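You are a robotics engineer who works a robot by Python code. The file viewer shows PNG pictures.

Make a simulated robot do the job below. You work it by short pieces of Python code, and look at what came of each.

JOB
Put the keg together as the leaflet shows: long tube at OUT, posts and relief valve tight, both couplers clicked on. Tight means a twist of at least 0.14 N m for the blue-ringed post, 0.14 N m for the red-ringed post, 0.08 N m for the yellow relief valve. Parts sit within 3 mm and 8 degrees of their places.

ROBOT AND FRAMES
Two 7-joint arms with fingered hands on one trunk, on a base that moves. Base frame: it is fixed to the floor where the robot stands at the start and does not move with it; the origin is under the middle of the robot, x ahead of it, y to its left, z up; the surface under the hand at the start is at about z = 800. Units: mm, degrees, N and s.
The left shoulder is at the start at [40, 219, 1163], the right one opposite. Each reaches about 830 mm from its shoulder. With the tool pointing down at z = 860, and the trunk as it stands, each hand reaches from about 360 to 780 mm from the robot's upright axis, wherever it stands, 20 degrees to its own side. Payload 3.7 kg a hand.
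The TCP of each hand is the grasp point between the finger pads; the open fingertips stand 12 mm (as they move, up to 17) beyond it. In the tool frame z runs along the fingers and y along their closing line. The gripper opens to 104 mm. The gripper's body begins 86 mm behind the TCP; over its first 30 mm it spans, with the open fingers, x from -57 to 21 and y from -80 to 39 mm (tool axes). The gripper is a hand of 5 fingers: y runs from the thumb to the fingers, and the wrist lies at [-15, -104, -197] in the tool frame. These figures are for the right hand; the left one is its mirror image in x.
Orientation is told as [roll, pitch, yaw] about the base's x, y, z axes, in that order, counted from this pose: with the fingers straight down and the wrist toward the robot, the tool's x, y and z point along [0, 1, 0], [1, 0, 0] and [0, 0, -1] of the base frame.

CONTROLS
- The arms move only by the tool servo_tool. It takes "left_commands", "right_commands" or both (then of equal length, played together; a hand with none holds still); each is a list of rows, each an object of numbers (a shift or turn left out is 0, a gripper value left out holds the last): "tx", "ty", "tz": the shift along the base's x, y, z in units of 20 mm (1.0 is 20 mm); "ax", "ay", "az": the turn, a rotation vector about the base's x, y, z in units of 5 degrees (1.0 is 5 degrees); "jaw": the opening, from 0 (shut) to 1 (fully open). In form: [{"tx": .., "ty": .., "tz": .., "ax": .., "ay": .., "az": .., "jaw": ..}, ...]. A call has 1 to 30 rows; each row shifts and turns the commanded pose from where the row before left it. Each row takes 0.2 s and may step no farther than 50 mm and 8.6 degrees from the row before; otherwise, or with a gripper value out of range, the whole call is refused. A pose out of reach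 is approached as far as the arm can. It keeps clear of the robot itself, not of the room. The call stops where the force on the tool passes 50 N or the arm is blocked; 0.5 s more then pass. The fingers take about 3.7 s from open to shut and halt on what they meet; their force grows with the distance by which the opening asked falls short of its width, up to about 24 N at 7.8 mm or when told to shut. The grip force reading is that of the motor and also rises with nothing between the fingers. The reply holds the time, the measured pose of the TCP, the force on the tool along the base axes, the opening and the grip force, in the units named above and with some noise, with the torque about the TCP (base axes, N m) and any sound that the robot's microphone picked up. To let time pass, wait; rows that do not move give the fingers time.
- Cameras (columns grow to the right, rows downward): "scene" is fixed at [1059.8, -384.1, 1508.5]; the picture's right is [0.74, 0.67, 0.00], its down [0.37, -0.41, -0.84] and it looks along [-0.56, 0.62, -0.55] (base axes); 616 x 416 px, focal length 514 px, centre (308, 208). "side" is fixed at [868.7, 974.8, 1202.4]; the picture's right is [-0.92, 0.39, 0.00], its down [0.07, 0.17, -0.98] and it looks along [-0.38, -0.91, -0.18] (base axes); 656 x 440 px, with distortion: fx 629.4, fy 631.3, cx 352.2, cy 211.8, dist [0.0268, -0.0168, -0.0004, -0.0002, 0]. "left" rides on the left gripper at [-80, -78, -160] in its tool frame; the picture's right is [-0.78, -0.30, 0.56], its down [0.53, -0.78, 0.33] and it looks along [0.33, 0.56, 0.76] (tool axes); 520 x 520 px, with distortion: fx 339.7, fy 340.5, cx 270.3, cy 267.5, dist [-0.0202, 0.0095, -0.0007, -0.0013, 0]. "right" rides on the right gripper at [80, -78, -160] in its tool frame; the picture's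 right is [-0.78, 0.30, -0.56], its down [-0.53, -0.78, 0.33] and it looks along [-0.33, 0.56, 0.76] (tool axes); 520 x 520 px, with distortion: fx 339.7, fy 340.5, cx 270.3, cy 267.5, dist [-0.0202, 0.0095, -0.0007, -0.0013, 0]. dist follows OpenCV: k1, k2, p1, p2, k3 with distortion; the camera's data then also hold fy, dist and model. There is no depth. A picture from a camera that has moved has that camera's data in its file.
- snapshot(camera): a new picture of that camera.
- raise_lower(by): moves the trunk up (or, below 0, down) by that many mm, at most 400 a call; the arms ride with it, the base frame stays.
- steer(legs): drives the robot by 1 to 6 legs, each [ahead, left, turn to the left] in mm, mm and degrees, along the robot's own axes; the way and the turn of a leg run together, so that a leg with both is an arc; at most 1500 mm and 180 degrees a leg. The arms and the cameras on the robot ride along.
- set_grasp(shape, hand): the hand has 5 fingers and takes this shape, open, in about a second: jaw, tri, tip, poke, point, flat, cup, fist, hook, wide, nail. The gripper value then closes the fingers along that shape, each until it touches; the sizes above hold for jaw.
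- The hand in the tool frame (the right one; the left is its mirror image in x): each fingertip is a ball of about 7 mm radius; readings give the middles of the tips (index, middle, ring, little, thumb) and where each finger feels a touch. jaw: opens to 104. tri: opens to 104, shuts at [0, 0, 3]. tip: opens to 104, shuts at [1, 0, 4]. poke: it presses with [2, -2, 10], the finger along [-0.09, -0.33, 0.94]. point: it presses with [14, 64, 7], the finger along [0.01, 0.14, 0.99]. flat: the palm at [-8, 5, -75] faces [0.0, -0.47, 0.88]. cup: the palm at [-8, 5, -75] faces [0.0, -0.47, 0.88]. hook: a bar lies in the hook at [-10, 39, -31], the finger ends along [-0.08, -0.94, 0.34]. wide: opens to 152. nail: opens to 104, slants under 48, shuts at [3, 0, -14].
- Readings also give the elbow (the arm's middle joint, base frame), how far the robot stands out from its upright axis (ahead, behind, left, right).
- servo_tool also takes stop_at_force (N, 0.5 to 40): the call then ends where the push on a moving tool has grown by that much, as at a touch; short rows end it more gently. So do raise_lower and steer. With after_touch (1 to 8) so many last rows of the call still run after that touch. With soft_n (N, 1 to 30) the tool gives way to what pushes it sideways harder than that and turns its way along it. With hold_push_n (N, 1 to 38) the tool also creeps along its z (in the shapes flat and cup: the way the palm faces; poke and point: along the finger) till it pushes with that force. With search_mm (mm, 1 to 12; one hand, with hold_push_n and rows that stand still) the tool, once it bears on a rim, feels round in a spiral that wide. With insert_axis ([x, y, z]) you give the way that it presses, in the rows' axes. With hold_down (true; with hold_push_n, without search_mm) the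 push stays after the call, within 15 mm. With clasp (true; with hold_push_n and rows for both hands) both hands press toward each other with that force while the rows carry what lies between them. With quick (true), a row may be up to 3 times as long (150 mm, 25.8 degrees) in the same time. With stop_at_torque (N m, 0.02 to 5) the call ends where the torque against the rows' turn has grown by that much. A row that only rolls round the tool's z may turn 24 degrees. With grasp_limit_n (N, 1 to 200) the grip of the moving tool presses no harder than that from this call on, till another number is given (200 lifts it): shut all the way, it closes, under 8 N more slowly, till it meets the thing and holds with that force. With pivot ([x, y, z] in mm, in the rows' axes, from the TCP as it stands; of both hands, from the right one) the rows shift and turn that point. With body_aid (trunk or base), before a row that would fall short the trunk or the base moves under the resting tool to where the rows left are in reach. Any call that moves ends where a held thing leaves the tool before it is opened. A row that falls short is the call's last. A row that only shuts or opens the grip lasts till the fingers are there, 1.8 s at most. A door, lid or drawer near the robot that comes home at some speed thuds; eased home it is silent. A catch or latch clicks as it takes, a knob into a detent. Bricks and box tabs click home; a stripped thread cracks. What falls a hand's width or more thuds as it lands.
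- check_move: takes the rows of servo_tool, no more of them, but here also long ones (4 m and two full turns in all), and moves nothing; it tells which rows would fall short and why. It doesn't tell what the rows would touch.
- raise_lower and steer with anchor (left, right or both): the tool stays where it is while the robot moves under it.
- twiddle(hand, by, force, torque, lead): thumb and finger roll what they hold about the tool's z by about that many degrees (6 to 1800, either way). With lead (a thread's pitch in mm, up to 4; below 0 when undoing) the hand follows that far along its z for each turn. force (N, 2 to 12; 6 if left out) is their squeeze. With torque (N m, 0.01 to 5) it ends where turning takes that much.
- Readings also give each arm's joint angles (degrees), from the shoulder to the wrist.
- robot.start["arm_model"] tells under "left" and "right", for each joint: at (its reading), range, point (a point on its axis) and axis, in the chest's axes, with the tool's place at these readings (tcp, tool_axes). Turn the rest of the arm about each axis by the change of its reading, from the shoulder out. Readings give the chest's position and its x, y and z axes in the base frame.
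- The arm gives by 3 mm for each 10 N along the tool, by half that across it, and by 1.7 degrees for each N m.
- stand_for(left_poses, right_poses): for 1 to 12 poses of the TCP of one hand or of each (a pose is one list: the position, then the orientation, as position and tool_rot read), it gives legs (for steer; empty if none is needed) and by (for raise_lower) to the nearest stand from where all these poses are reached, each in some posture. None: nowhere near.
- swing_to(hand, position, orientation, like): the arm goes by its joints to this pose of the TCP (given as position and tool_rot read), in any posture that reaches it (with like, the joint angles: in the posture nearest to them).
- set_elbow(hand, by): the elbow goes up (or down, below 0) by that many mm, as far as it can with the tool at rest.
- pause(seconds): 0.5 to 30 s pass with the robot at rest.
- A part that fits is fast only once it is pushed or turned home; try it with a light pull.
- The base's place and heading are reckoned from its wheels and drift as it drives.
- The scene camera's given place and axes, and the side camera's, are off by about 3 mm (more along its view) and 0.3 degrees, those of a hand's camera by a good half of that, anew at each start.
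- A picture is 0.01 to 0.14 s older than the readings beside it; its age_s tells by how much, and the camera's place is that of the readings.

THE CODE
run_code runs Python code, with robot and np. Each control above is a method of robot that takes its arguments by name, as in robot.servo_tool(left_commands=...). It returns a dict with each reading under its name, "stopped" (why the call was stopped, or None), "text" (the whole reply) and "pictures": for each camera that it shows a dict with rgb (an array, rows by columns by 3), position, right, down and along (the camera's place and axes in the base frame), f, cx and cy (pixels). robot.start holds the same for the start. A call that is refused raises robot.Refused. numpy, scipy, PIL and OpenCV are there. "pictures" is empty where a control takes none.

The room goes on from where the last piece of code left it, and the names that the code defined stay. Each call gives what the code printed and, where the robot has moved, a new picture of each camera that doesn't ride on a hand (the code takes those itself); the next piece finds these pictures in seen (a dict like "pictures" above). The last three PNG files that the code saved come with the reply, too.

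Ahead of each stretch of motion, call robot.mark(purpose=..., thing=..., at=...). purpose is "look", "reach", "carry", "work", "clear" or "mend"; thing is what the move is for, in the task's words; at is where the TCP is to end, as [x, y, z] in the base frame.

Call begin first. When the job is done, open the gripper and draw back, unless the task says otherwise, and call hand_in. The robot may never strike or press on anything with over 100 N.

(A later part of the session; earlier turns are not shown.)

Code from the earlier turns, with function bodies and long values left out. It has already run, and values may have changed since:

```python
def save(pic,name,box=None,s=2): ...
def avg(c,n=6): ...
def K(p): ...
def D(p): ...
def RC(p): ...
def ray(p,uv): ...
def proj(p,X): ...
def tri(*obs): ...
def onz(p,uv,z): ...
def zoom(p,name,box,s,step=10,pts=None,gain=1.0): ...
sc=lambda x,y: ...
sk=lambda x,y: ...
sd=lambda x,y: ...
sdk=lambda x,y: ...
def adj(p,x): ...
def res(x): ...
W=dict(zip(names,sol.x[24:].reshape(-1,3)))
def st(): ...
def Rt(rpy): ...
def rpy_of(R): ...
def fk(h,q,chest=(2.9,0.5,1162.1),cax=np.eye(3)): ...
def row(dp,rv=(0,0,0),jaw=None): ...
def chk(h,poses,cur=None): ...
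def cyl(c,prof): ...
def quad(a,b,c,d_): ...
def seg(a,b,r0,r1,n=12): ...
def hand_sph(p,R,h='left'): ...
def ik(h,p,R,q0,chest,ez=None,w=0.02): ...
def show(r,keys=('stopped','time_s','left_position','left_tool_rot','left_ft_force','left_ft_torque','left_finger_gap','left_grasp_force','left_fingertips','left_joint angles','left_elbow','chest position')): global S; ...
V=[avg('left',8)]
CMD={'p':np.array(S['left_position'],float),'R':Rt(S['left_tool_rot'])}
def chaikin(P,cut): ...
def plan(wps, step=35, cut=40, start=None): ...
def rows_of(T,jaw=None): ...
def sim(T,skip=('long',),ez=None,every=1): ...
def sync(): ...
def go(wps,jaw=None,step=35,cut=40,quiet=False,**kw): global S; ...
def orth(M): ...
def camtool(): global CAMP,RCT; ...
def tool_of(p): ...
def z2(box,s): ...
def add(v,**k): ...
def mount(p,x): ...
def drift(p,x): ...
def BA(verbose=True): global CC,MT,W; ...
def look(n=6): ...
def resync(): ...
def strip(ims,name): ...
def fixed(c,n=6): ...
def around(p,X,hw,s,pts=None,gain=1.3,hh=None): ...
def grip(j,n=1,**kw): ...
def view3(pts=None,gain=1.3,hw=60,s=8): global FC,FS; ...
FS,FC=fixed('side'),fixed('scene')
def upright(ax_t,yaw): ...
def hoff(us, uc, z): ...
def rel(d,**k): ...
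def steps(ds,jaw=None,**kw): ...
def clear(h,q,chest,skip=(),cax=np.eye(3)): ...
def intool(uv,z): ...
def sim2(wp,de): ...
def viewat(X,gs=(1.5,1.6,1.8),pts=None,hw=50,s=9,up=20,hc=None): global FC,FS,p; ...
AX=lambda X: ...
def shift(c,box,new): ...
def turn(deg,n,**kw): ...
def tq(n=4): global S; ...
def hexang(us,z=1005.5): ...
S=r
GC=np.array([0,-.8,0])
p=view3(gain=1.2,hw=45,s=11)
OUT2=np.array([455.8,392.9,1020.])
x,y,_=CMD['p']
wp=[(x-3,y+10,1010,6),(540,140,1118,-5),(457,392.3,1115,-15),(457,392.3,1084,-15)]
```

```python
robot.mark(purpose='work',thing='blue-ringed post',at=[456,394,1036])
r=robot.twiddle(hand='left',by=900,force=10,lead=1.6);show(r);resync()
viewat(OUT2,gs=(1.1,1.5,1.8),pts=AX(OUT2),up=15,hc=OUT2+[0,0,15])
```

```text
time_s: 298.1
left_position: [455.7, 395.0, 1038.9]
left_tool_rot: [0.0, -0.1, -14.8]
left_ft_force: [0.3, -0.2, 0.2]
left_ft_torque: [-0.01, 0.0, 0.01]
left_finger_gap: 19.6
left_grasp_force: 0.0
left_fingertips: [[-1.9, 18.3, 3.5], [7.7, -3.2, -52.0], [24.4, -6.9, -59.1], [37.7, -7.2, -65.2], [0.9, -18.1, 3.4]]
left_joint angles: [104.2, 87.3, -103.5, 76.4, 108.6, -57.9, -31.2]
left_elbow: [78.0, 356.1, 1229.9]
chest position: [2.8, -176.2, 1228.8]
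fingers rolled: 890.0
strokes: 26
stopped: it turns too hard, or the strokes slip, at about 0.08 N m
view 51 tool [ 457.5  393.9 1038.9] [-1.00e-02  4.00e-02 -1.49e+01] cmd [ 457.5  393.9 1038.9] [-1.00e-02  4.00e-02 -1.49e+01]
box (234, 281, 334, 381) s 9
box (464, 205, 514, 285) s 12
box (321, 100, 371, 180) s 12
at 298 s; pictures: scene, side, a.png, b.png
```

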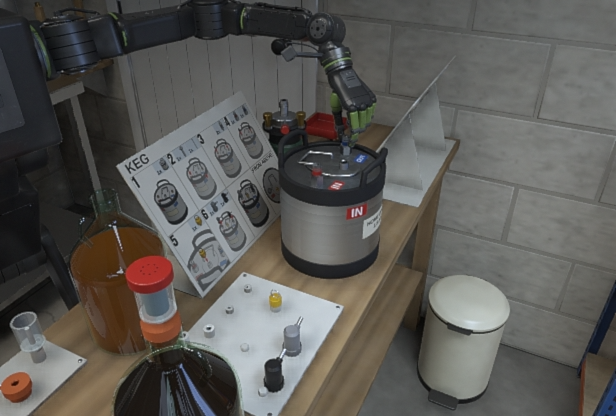

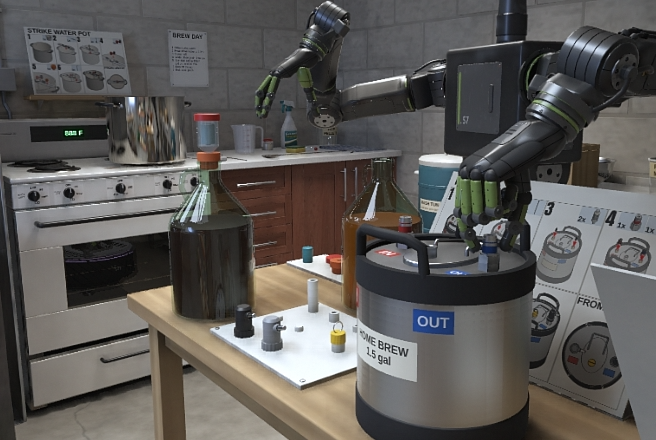

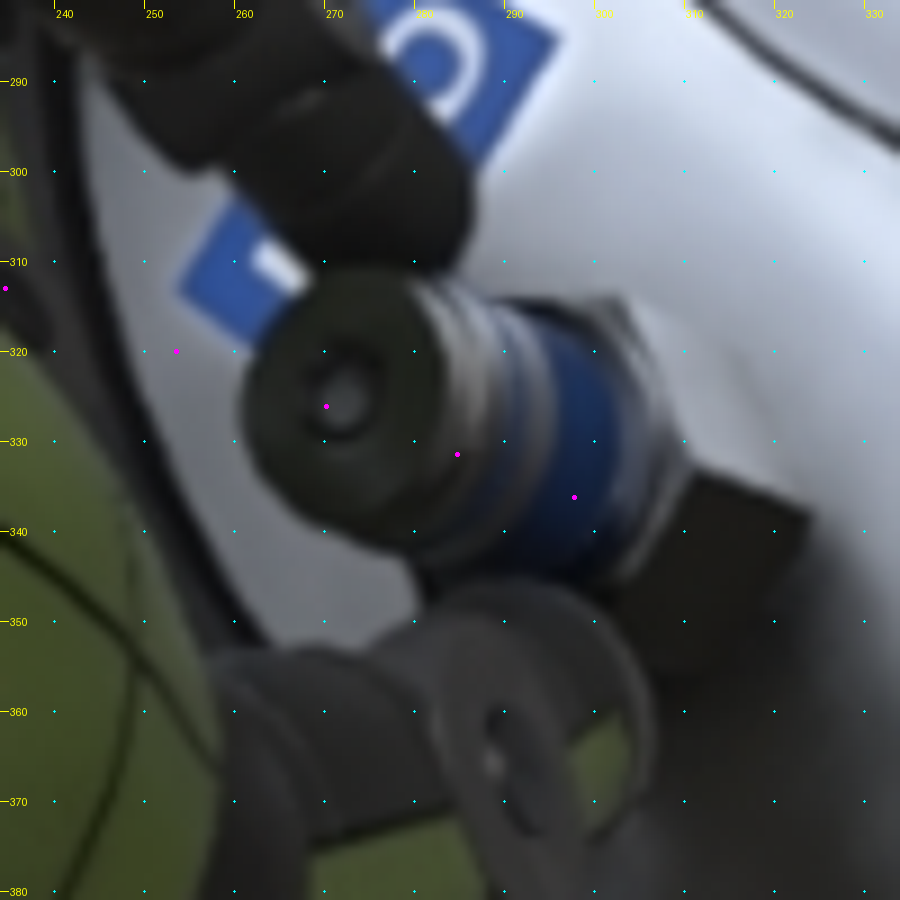

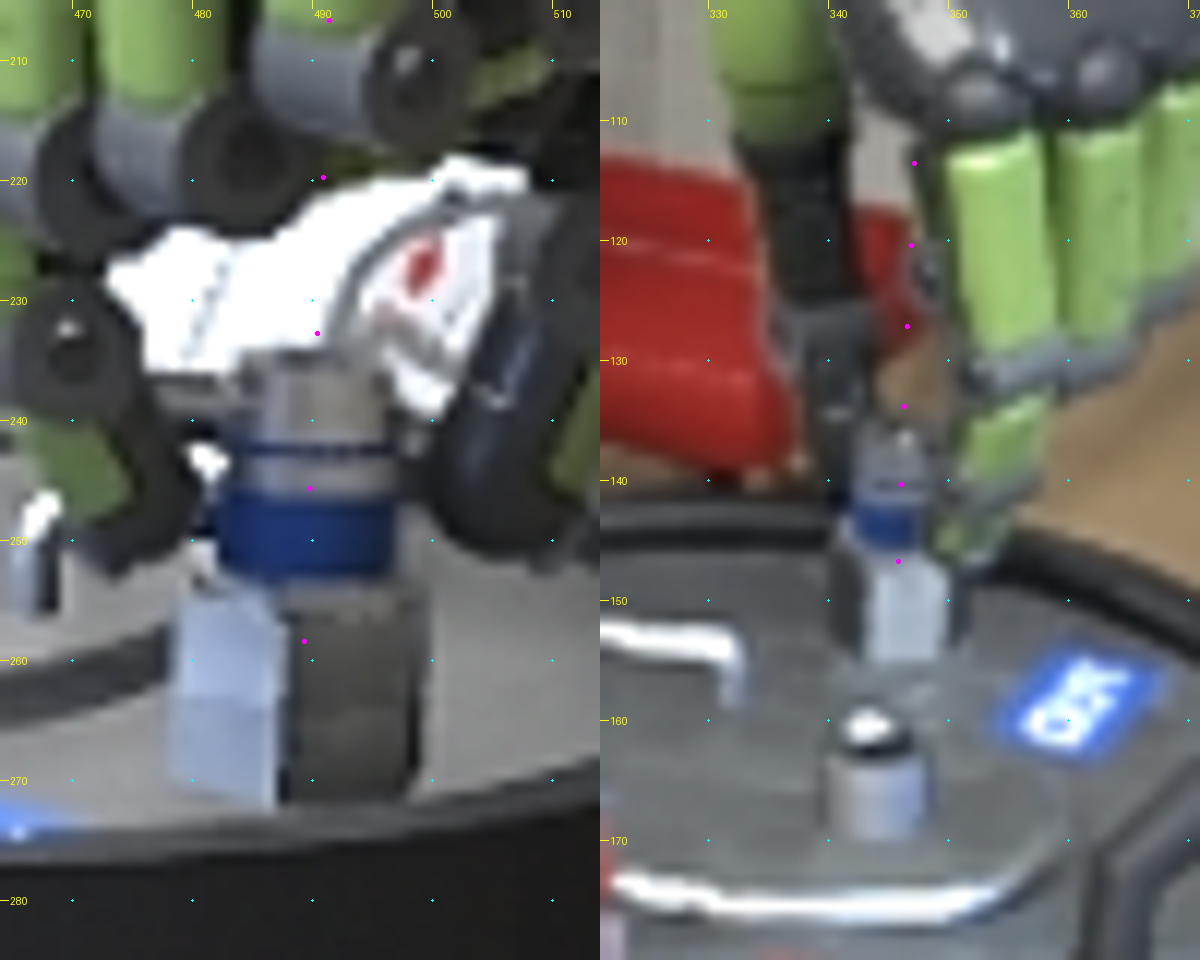

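```python
hexang([(303,314),(311,333.3),(302.5,347)],1024)
c0=onz(p,(271.6,324.4),1047);cb=onz(p,(324,338.3),1005.5);ang=np.degrees(np.arctan2(*(cb-c0)[1::-1]));print(c0,cb,ang%60)
YW=(ang+30+30)%60-30;print(YW)
t,R=tool_of(V[-1]);tg=c0-Rt((0,0,YW))@GC
wp=[(tg[0],tg[1],1038,YW)];T=plan(wp,step=12);rows=rows_of(T,0.35)
r=robot.servo_tool(left_commands=rows+[{'jaw':0.35}]);S=r;CMD['p']=T[-1][:3].copy();CMD['R']=Rt(T[-1][3:]);print(r['left_finger_gap'],r['stopped'])
rel([0,0,-16.5],step=9,stop_at_force=4)
viewat(OUT2,gs=(1.3,1.5,1.8),up=10,hc=OUT2+[0,0,5],hw=55,s=8)
```

```text
[(np.float64(45.3), np.float64(13.0)), (np.float64(45.5), np.float64(9.3))]
[ 457.9  392.8 1047. ] [ 449.8  384.4 1005.5] 46.041626676010196
16.041626676010196
32.7 None
time_s: 303.4
left_position: [456.6, 392.1, 1021.0]
left_tool_rot: [0.0, 0.0, 16.2]
left_ft_force: [1.4, 0.3, 1.9]
left_ft_torque: [0.01, 0.01, -0.02]
left_finger_gap: 32.7
left_grasp_force: 0.1
left_fingertips: [[-0.1, 25.2, 4.1], [7.2, -3.0, -48.4], [25.3, -7.3, -55.1], [35.7, -6.9, -61.4], [-0.5, -25.9, 2.5]]
left_touch: [-, [9.1, 1.9, -23.7], -, -, -]
left_joint angles: [101.0, 90.1, -102.4, 90.9, 77.4, -53.3, 20.9]
left_elbow: [54.3, 361.5, 1231.4]
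left joints allow a turn about the tool's z of: [90.0, -150.0]
chest position: [2.7, -176.5, 1228.8]
view 52 tool [ 457.7  392.3 1022.7] [-1.000e-02 -2.000e-02  1.601e+01] cmd [ 458.7  393.  1021.5] [ 0.    0.   16.04]
box (220, 276, 330, 386) s 8
box (464, 209, 514, 289) s 12
box (321, 102, 371, 182) s 12
at 303 s; pictures: scene, side, a.png, b.png
```

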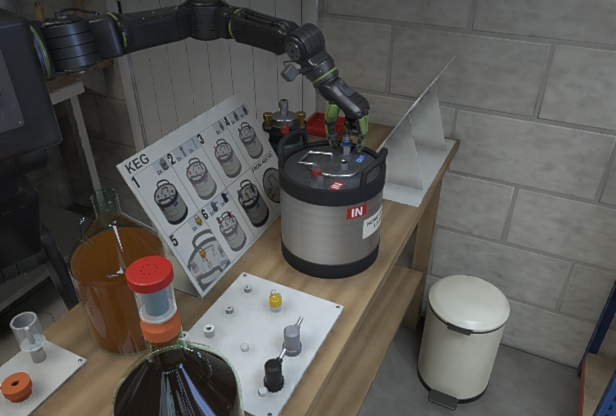

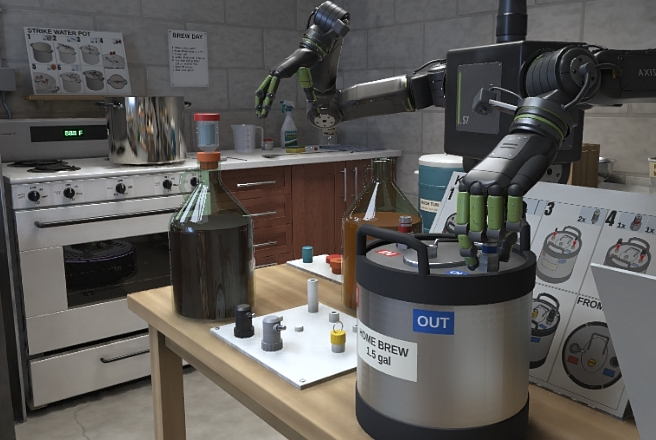

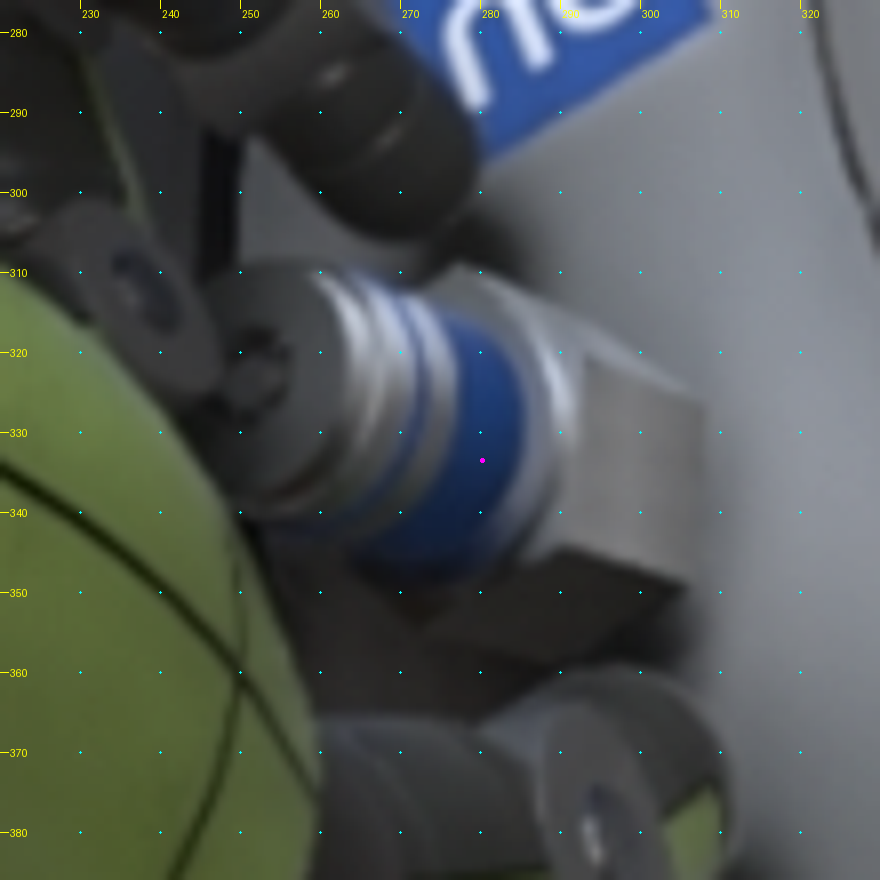

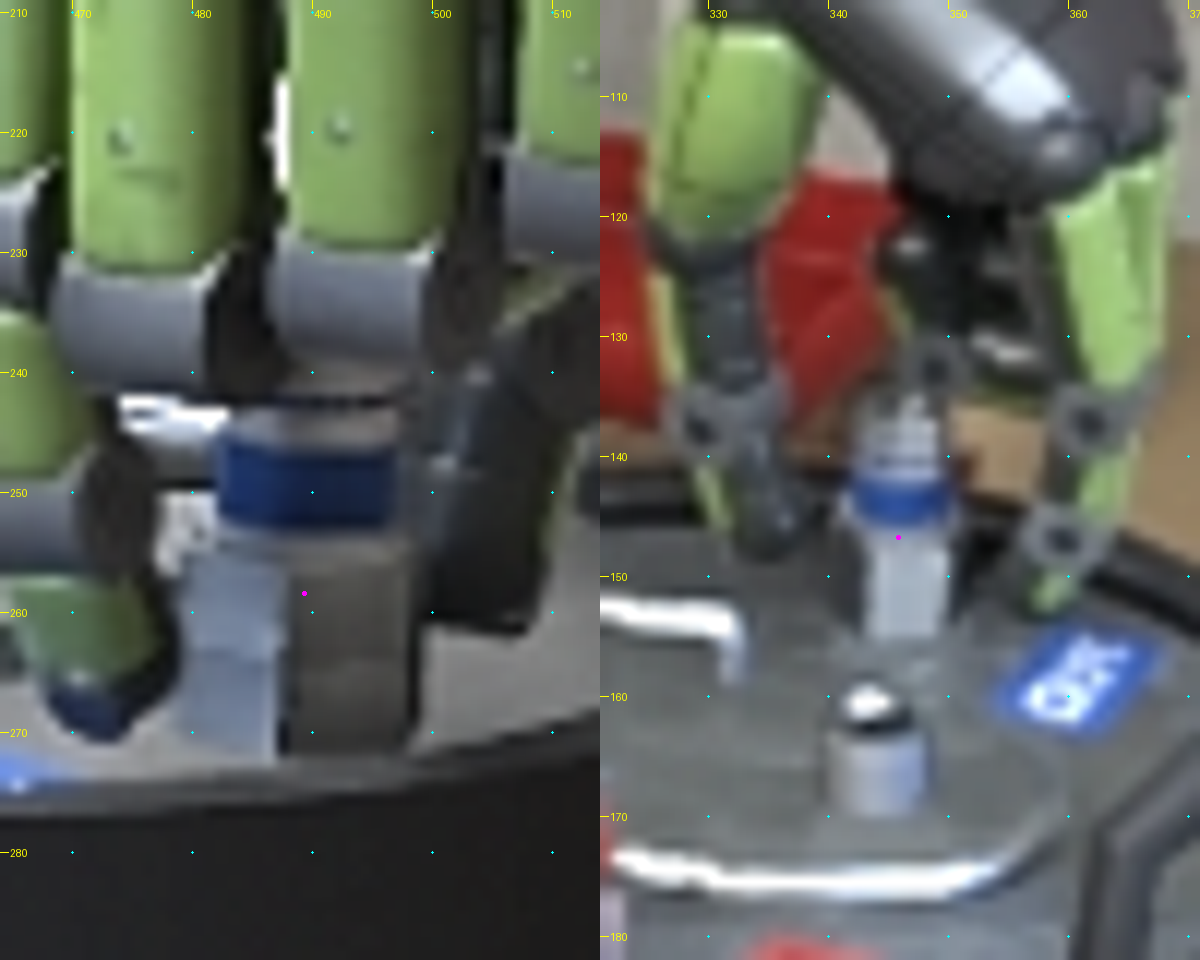

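```python
r=robot.servo_tool(left_commands=[row((-.3,0,.6),jaw=0.3),{'jaw':0.},{'jaw':0.}],grasp_limit_n=20);show(r)
turn(2,25,stop_at_torque=0.17)
tq(3)
viewat(OUT2,gs=(1.3,1.5,1.8),up=10,hc=OUT2+[0,0,5],hw=55,s=8)
```

```text
time_s: 305.1
left_position: [456.5, 391.8, 1020.5]
left_tool_rot: [0.0, 0.0, 16.2]
left_ft_force: [2.0, -1.4, -0.8]
left_mean force: [1.77, -0.92, 0.55]
left_ft_torque: [-0.01, 0.0, -0.02]
left_finger_gap: 18.2
left_grasp_force: 15.2
left_fingertips: [[-1.4, 15.6, 5.4], [8.7, -3.0, -53.7], [25.7, -7.1, -61.2], [36.4, -7.6, -66.6], [-1.2, -18.4, 2.7]]
left_touch: [[0.4, 11.7, 3.3], -, -, -, [1.3, -13.1, 3.3]]
left_joint angles: [101.0, 90.3, -102.4, 91.0, 77.4, -53.3, 20.9]
left_elbow: [56.9, 359.3, 1226.1]
left joints allow a turn about the tool's z of: [90.0, -150.0]
chest position: [3.3, -176.5, 1228.8]
time_s: 311.3
left_position: [456.5, 392.2, 1020.5]
left_tool_rot: [0.0, 0.2, -10.3]
left_ft_force: [-0.6, -2.1, -0.2]
left_ft_torque: [-0.02, 0.02, 0.17]
left_finger_gap: 15.6
left_grasp_force: 19.6
left_fingertips: [[0.0, 14.8, 4.4], [8.9, -2.1, -59.6], [26.6, -4.1, -66.0], [36.5, -4.4, -70.3], [-1.2, -18.4, 2.7]]
left_touch: [[-0.1, 11.0, 3.5], -, -, -, [-1.3, -13.2, 3.6]]
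left_joint angles: [98.6, 87.8, -100.5, 78.9, 105.1, -53.8, -24.4]
left_elbow: [73.1, 359.2, 1229.4]
left joints allow a turn about the tool's z of: [60.0, -180.0]
chest position: [2.6, -176.6, 1228.8]
stopped in row 15 (left hand): the torque grew by the amount asked; the commanded pose is now the measured one
Tz [0.17 0.17 0.2 ] mean [-0.003  0.007  0.18  -1.593 -1.777 -0.127]
view 53 tool [ 457.8  391.6 1021.8] [ -0.18   0.33 -10.32] cmd [ 457.8  391.6 1021.8] [ -0.2    0.37 -10.36]
box (220, 277, 330, 387) s 8
box (464, 209, 514, 289) s 12
box (321, 102, 371, 182) s 12
at 313 s; pictures: scene, side, a.png, b.png
```

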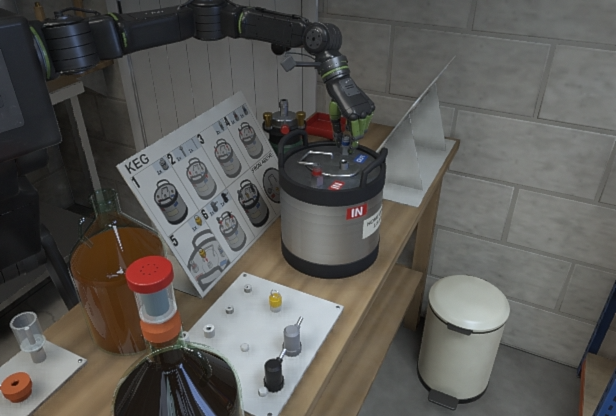

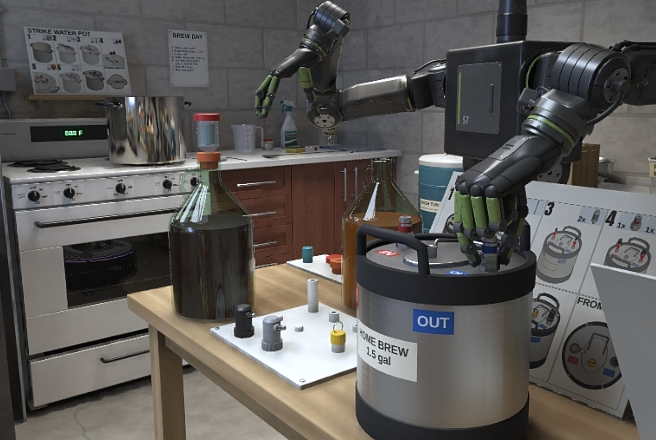

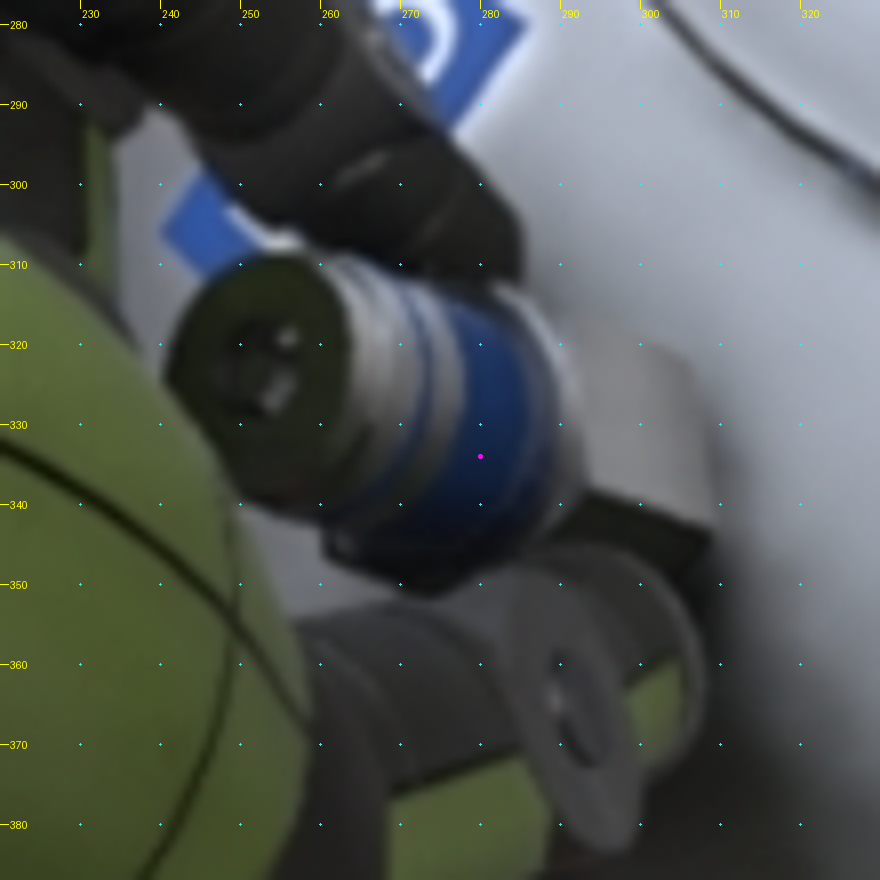

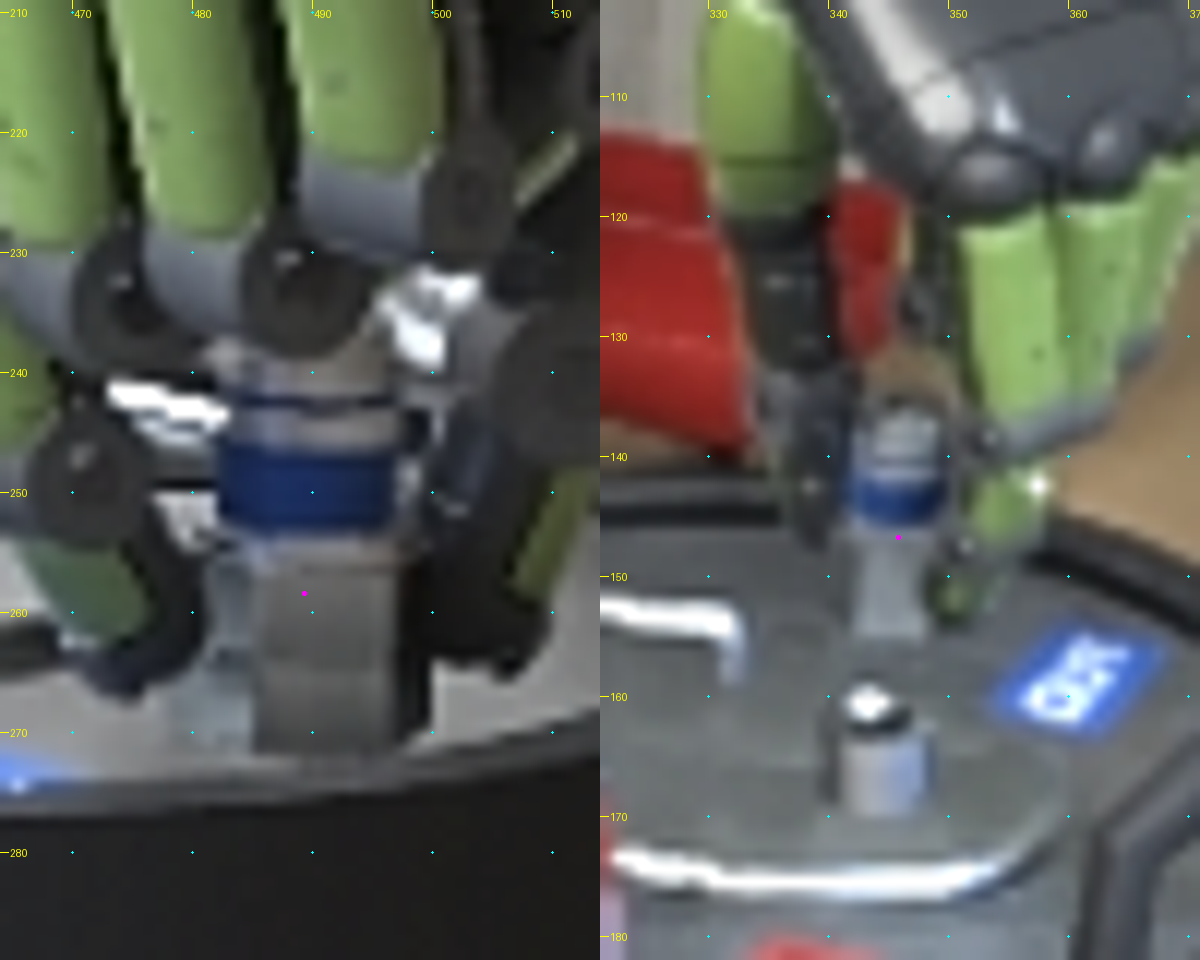

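```python
turn(1.5,4);tq(3)
p=look();around(p,OUT2+[0,0,5],55,8).save('a.png')
```

```text
time_s: 313.9
left_position: [456.3, 392.3, 1021.2]
left_tool_rot: [-0.1, -0.1, -15.7]
left_ft_force: [-2.1, -2.4, 0.4]
left_ft_torque: [0.01, 0.02, 0.19]
left_finger_gap: 15.6
left_grasp_force: 20.0
left_fingertips: [[0.0, 14.8, 4.4], [8.9, -2.1, -59.6], [26.6, -4.1, -66.0], [36.5, -4.4, -70.3], [-1.1, -18.1, 3.6]]
left_touch: [[-2.0, 12.1, 3.7], -, -, -, [0.0, -12.9, 2.8]]
left_joint angles: [97.9, 86.8, -100.2, 75.7, 110.5, -55.5, -33.5]
left_elbow: [76.2, 357.2, 1230.1]
left joints allow a turn about the tool's z of: [60.0, -180.0]
chest position: [2.8, -176.5, 1228.3]
Tz [0.26 0.2  0.21] mean [ 0.003 -0.013  0.223 -1.907 -2.38   0.7  ]
view 54 tool [ 456.7  392.1 1021.3] [ -0.22  -0.05 -15.78] cmd [ 456.6  392.  1021.3] [ -0.18  -0.04 -15.72]
box (219, 275, 329, 385) s 8
at 315 s; pictures: scene, side, a.png
```

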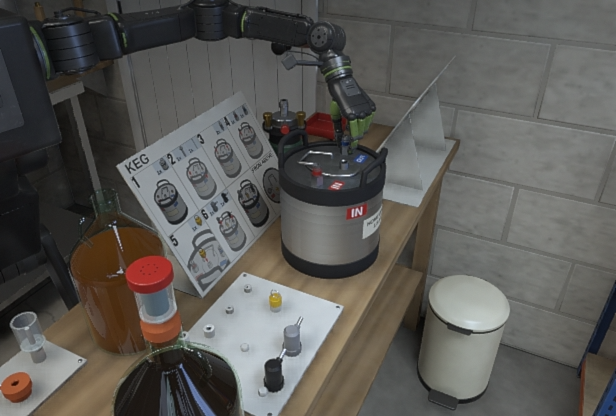

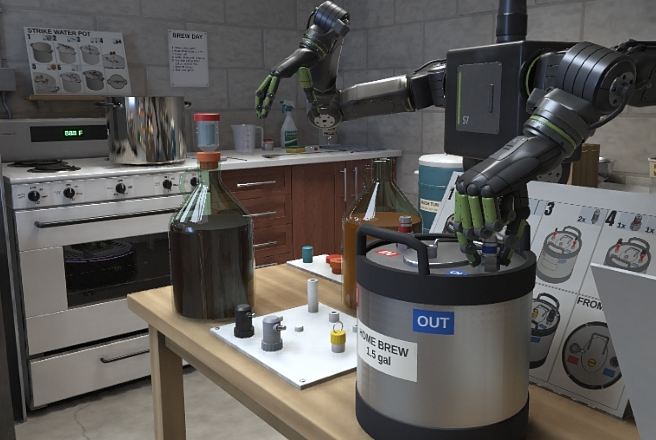

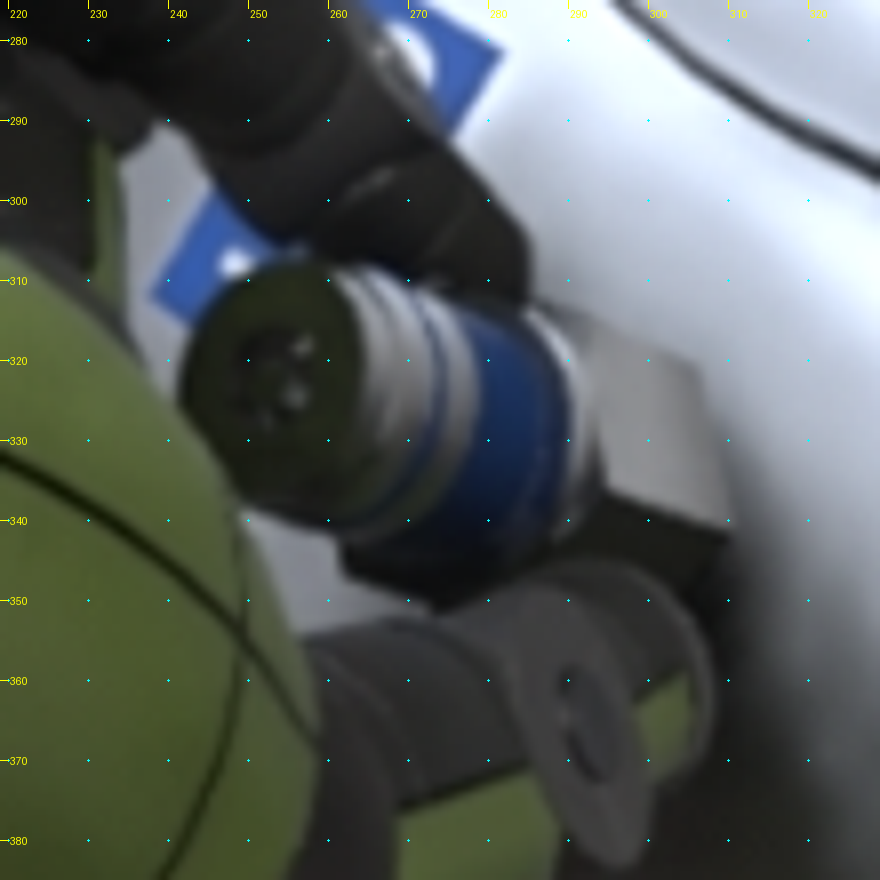

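```python
robot.mark(purpose='clear',thing='blue-ringed post',at=[457,392,1090])
r=robot.servo_tool(left_commands=[{'jaw':0.34}]);S=r;print(r['left_ft_torque'],r['left_finger_gap']);resync()
robot.mark(purpose='reach',thing='yellow relief valve',at=[529,103,835])
x,y,_=CMD['p'];X=W['valve']
wp=[(x,y,1095,-15),(528,110,1088,0),(X[0]+.8,X[1],960,2),(X[0]+.8,X[1],872,2)]
sim(plan(wp+[(X[0],X[1],834,2)],cut=40));go(wp,step=32,cut=40)
p=look();print(clear('left',S['left_joint angles'],np.array(S['chest position']),('long',))[:5])
around(p,X,45,11,pts=[X-[0,0,z] for z in (0,16,31)],gain=1.).save('a.png')
```

```text
[0.01, 0.04, 0.02] 36.2
worst ((38, 'fing', 'handles'), [457.0, 392.0, 1021.0, -0.0, 0.0, -16.0], np.float64(0.0)) end [(45, 'fore', 'handles'), (47, 'cam', 'amber'), (55, 'upper', 'leaf')] elbow [ 229.  289. 1163.]
time_s: 321.8
left_position: [530.7, 102.0, 872.2]
left_tool_rot: [0.5, 0.0, 1.7]
left_ft_force: [-0.1, -0.1, -0.1]
left_ft_torque: [-0.01, 0.0, -0.01]
left_finger_gap: 35.8
left_grasp_force: 0.1
left_fingertips: [[0.1, 25.1, 3.4], [9.0, -3.1, -46.9], [25.1, -6.6, -55.4], [36.1, -8.1, -62.2], [0.0, -26.4, 2.6]]
left_joint angles: [80.3, 56.3, -107.0, 100.5, 40.7, -47.3, 70.5]
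left_elbow: [229.7, 297.3, 1188.9]
left joints allow a turn about the tool's z of: [20.0, -160.0]
chest position: [4.0, -177.8, 1229.0]
view 55 tool [532.6 103.3 872.6] [ 0.38 -0.    1.58] cmd [530.1 102.7 872. ] [0. 0. 2.]
[(60, 'cam', 'amber'), (60, 'palm', 'keg'), (62, 'fore', 'handles'), (77, 'fing', 'keg'), (81, 'upper', 'leaf')]
box (265, 299, 355, 389) s 11
at 322 s; pictures: scene, side, a.png
```

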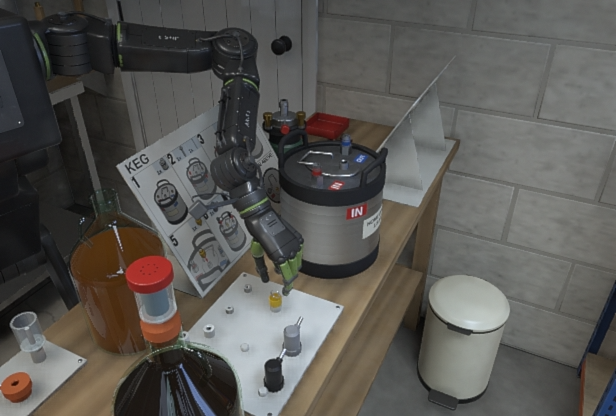

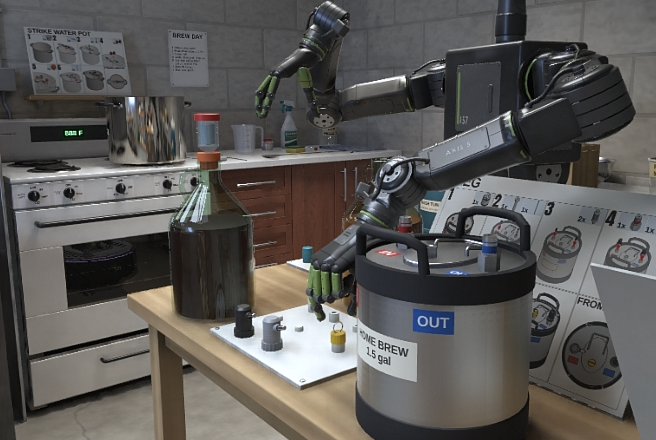

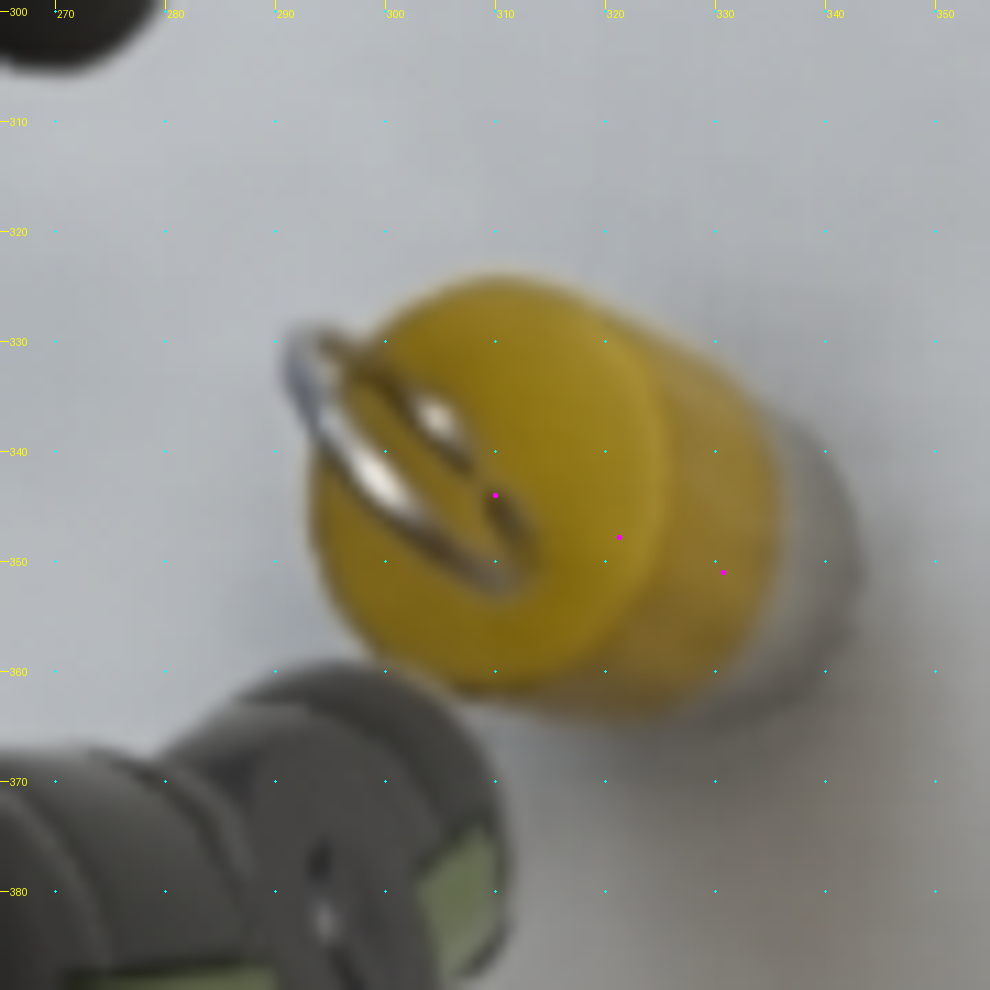

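```python
pt=intool((309.4,343.1),34.2);t,R=tool_of(V[-1]);d_=R@(pt-GC);d_[2]=-37.5;print(pt,d_)
rel(d_,step=12,stop_at_force=4,quiet=True)
p=view3(gain=1.2,hw=45,s=11,pts=[tool_of(robot.snapshot(camera='left')['pictures']['left'])[0]+[0,0,3.5]])
```

```text
[-0.6 -2.7 34.2] [ -1.88731352  -0.42795565 -37.5       ]
view 56 tool [529.5 102.2 836.2] [ 0.41 -0.01  1.62] cmd [528.2 102.3 834.5] [0. 0. 2.]
box (233, 284, 323, 374) s 11
box (308, 293, 368, 373) s 10
box (245, 257, 305, 337) s 10
at 324 s; pictures: scene, side, a.png, b.png
```

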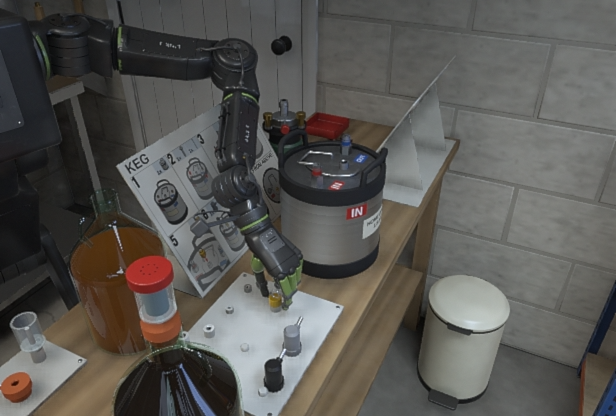

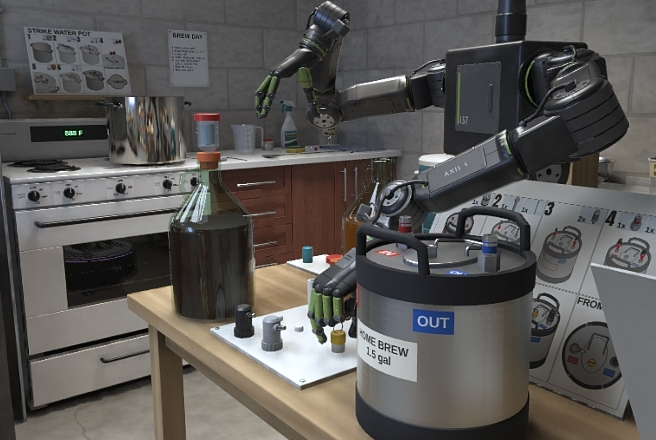

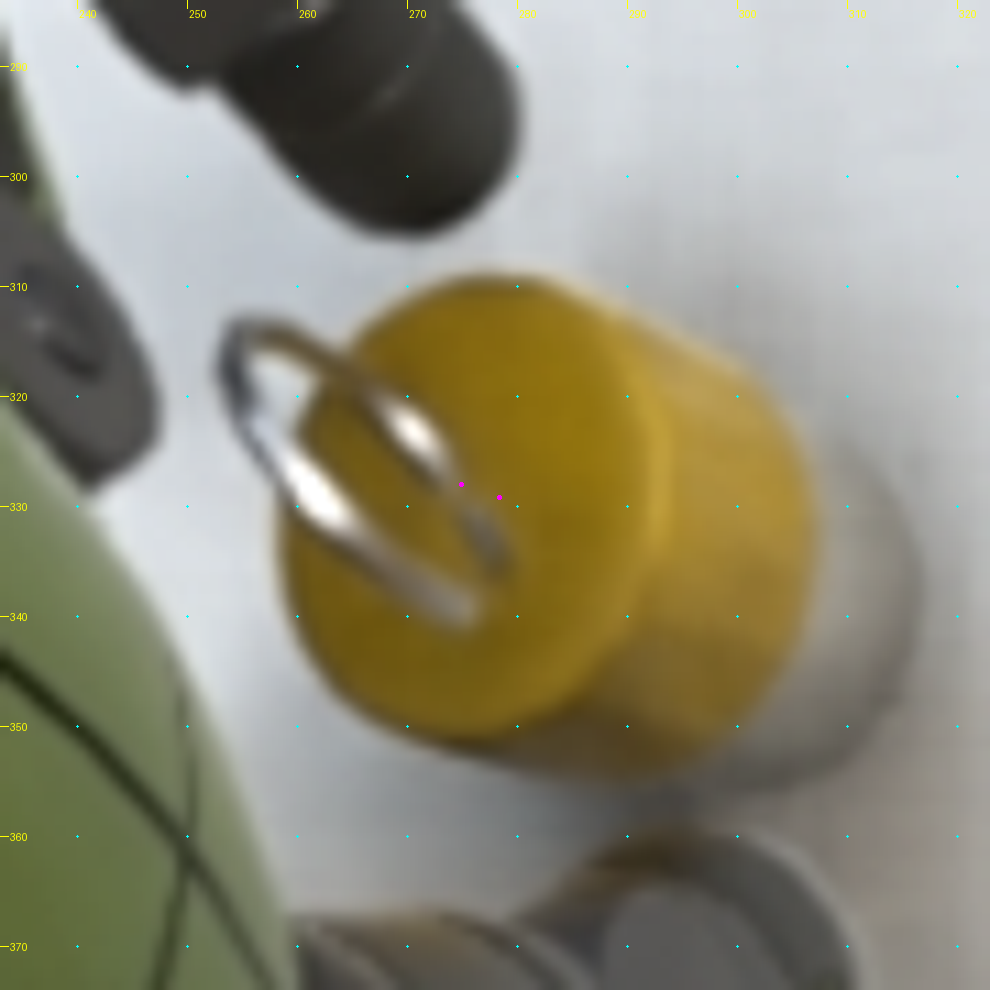

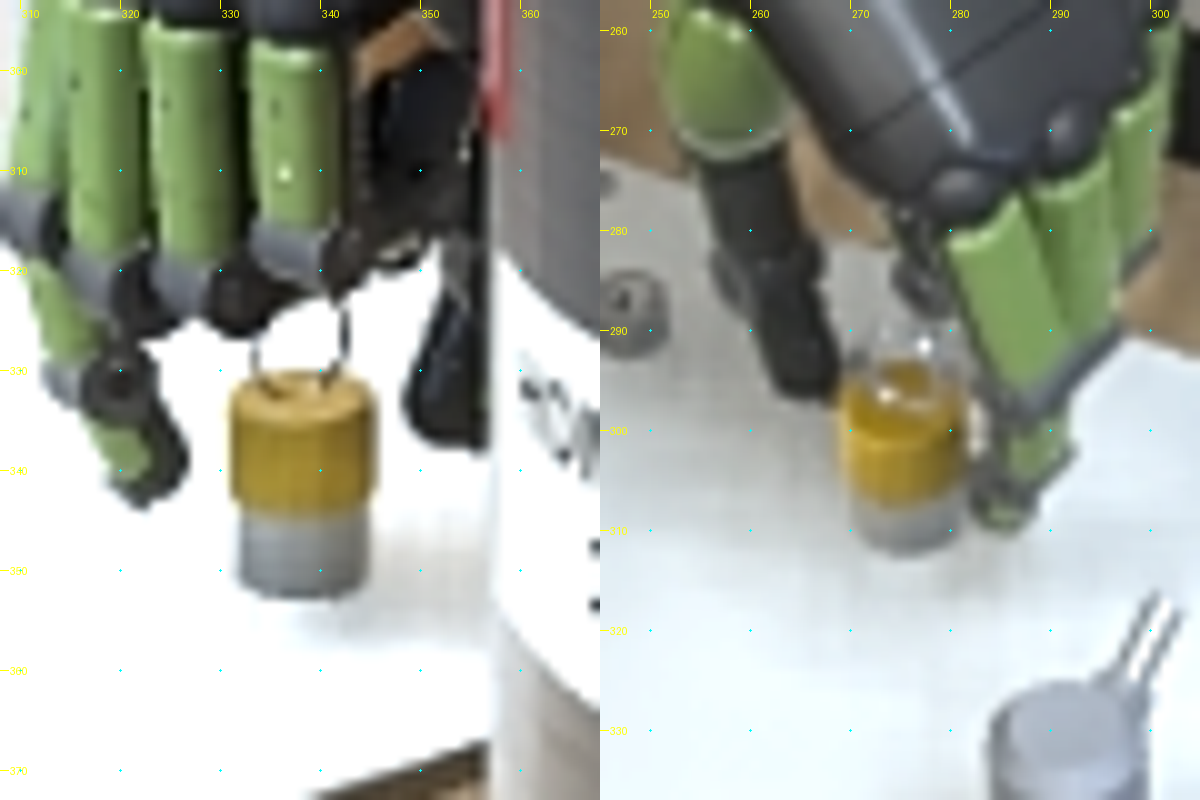

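```python
grip(0,1,grasp_limit_n=7)
robot.mark(purpose='carry',thing='yellow relief valve',at=[501,332,1043])
if 'left_touch' in S: rel([0,0,40],step=9)
p=view3(gain=1.2,hw=45,s=11)
strip([around(FS,W['REL'],20,15,hh=20,pts=AX(W['REL']),gain=1.6),around(FC,W['REL'],20,15,hh=20,pts=AX(W['REL']),gain=1.8)],'c.png')
print(onz(mount(V[40],MT),(313,469),1025.8))
```

```text
time_s: 325.3
left_position: [527.7, 102.9, 834.9]
left_tool_rot: [0.5, 0.0, 1.7]
left_ft_force: [1.2, 0.9, -0.4]
left_mean force: [0.62, -0.16, 0.23]
left_ft_torque: [-0.01, -0.02, 0.01]
left_finger_gap: 17.5
left_grasp_force: 6.4
left_fingertips: [[-1.0, 14.7, 4.6], [9.3, -2.0, -52.3], [25.0, -6.5, -60.3], [35.7, -7.5, -64.9], [-0.1, -18.8, 2.5]]
left_touch: [[-1.0, 10.1, 5.1], -, -, -, [0.2, -14.2, 3.1]]
left_joint angles: [75.0, 54.3, -106.5, 97.0, 35.5, -44.5, 73.8]
left_elbow: [231.4, 288.4, 1176.3]
left joints allow a turn about the tool's z of: [20.0, -150.0]
chest position: [4.2, -177.8, 1229.0]
time_s: 327.1
left_position: [527.7, 100.9, 876.1]
left_tool_rot: [0.5, 0.0, 1.7]
left_ft_force: [-0.7, -0.2, 0.8]
left_ft_torque: [0.0, 0.01, 0.02]
left_finger_gap: 16.7
left_grasp_force: 6.9
left_fingertips: [[-0.6, 13.9, 4.1], [8.5, -1.3, -59.4], [25.3, -4.8, -65.1], [37.8, -4.4, -70.1], [0.1, -20.5, 2.3]]
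left_touch: [[-0.8, 10.2, 5.6], -, -, -, [0.3, -14.3, 2.8]]
left_joint angles: [80.8, 56.6, -107.1, 101.5, 40.7, -47.9, 70.9]
left_elbow: [224.5, 295.7, 1190.2]
left joints allow a turn about the tool's z of: [20.0, -160.0]
chest position: [3.9, -177.8, 1229.0]
view 57 tool [529.5 101.  876.7] [0.33 0.02 1.66] cmd [528.2 102.3 874.5] [0. 0. 2.]
box (233, 284, 323, 374) s 11
box (307, 268, 367, 348) s 10
box (243, 241, 303, 321) s 10
box (409, 225, 449, 265) s 15
box (324, 140, 364, 180) s 15
[ 499.2  331.3 1025.8]
at 327 s; pictures: scene, side, a.png, b.png, c.png
```

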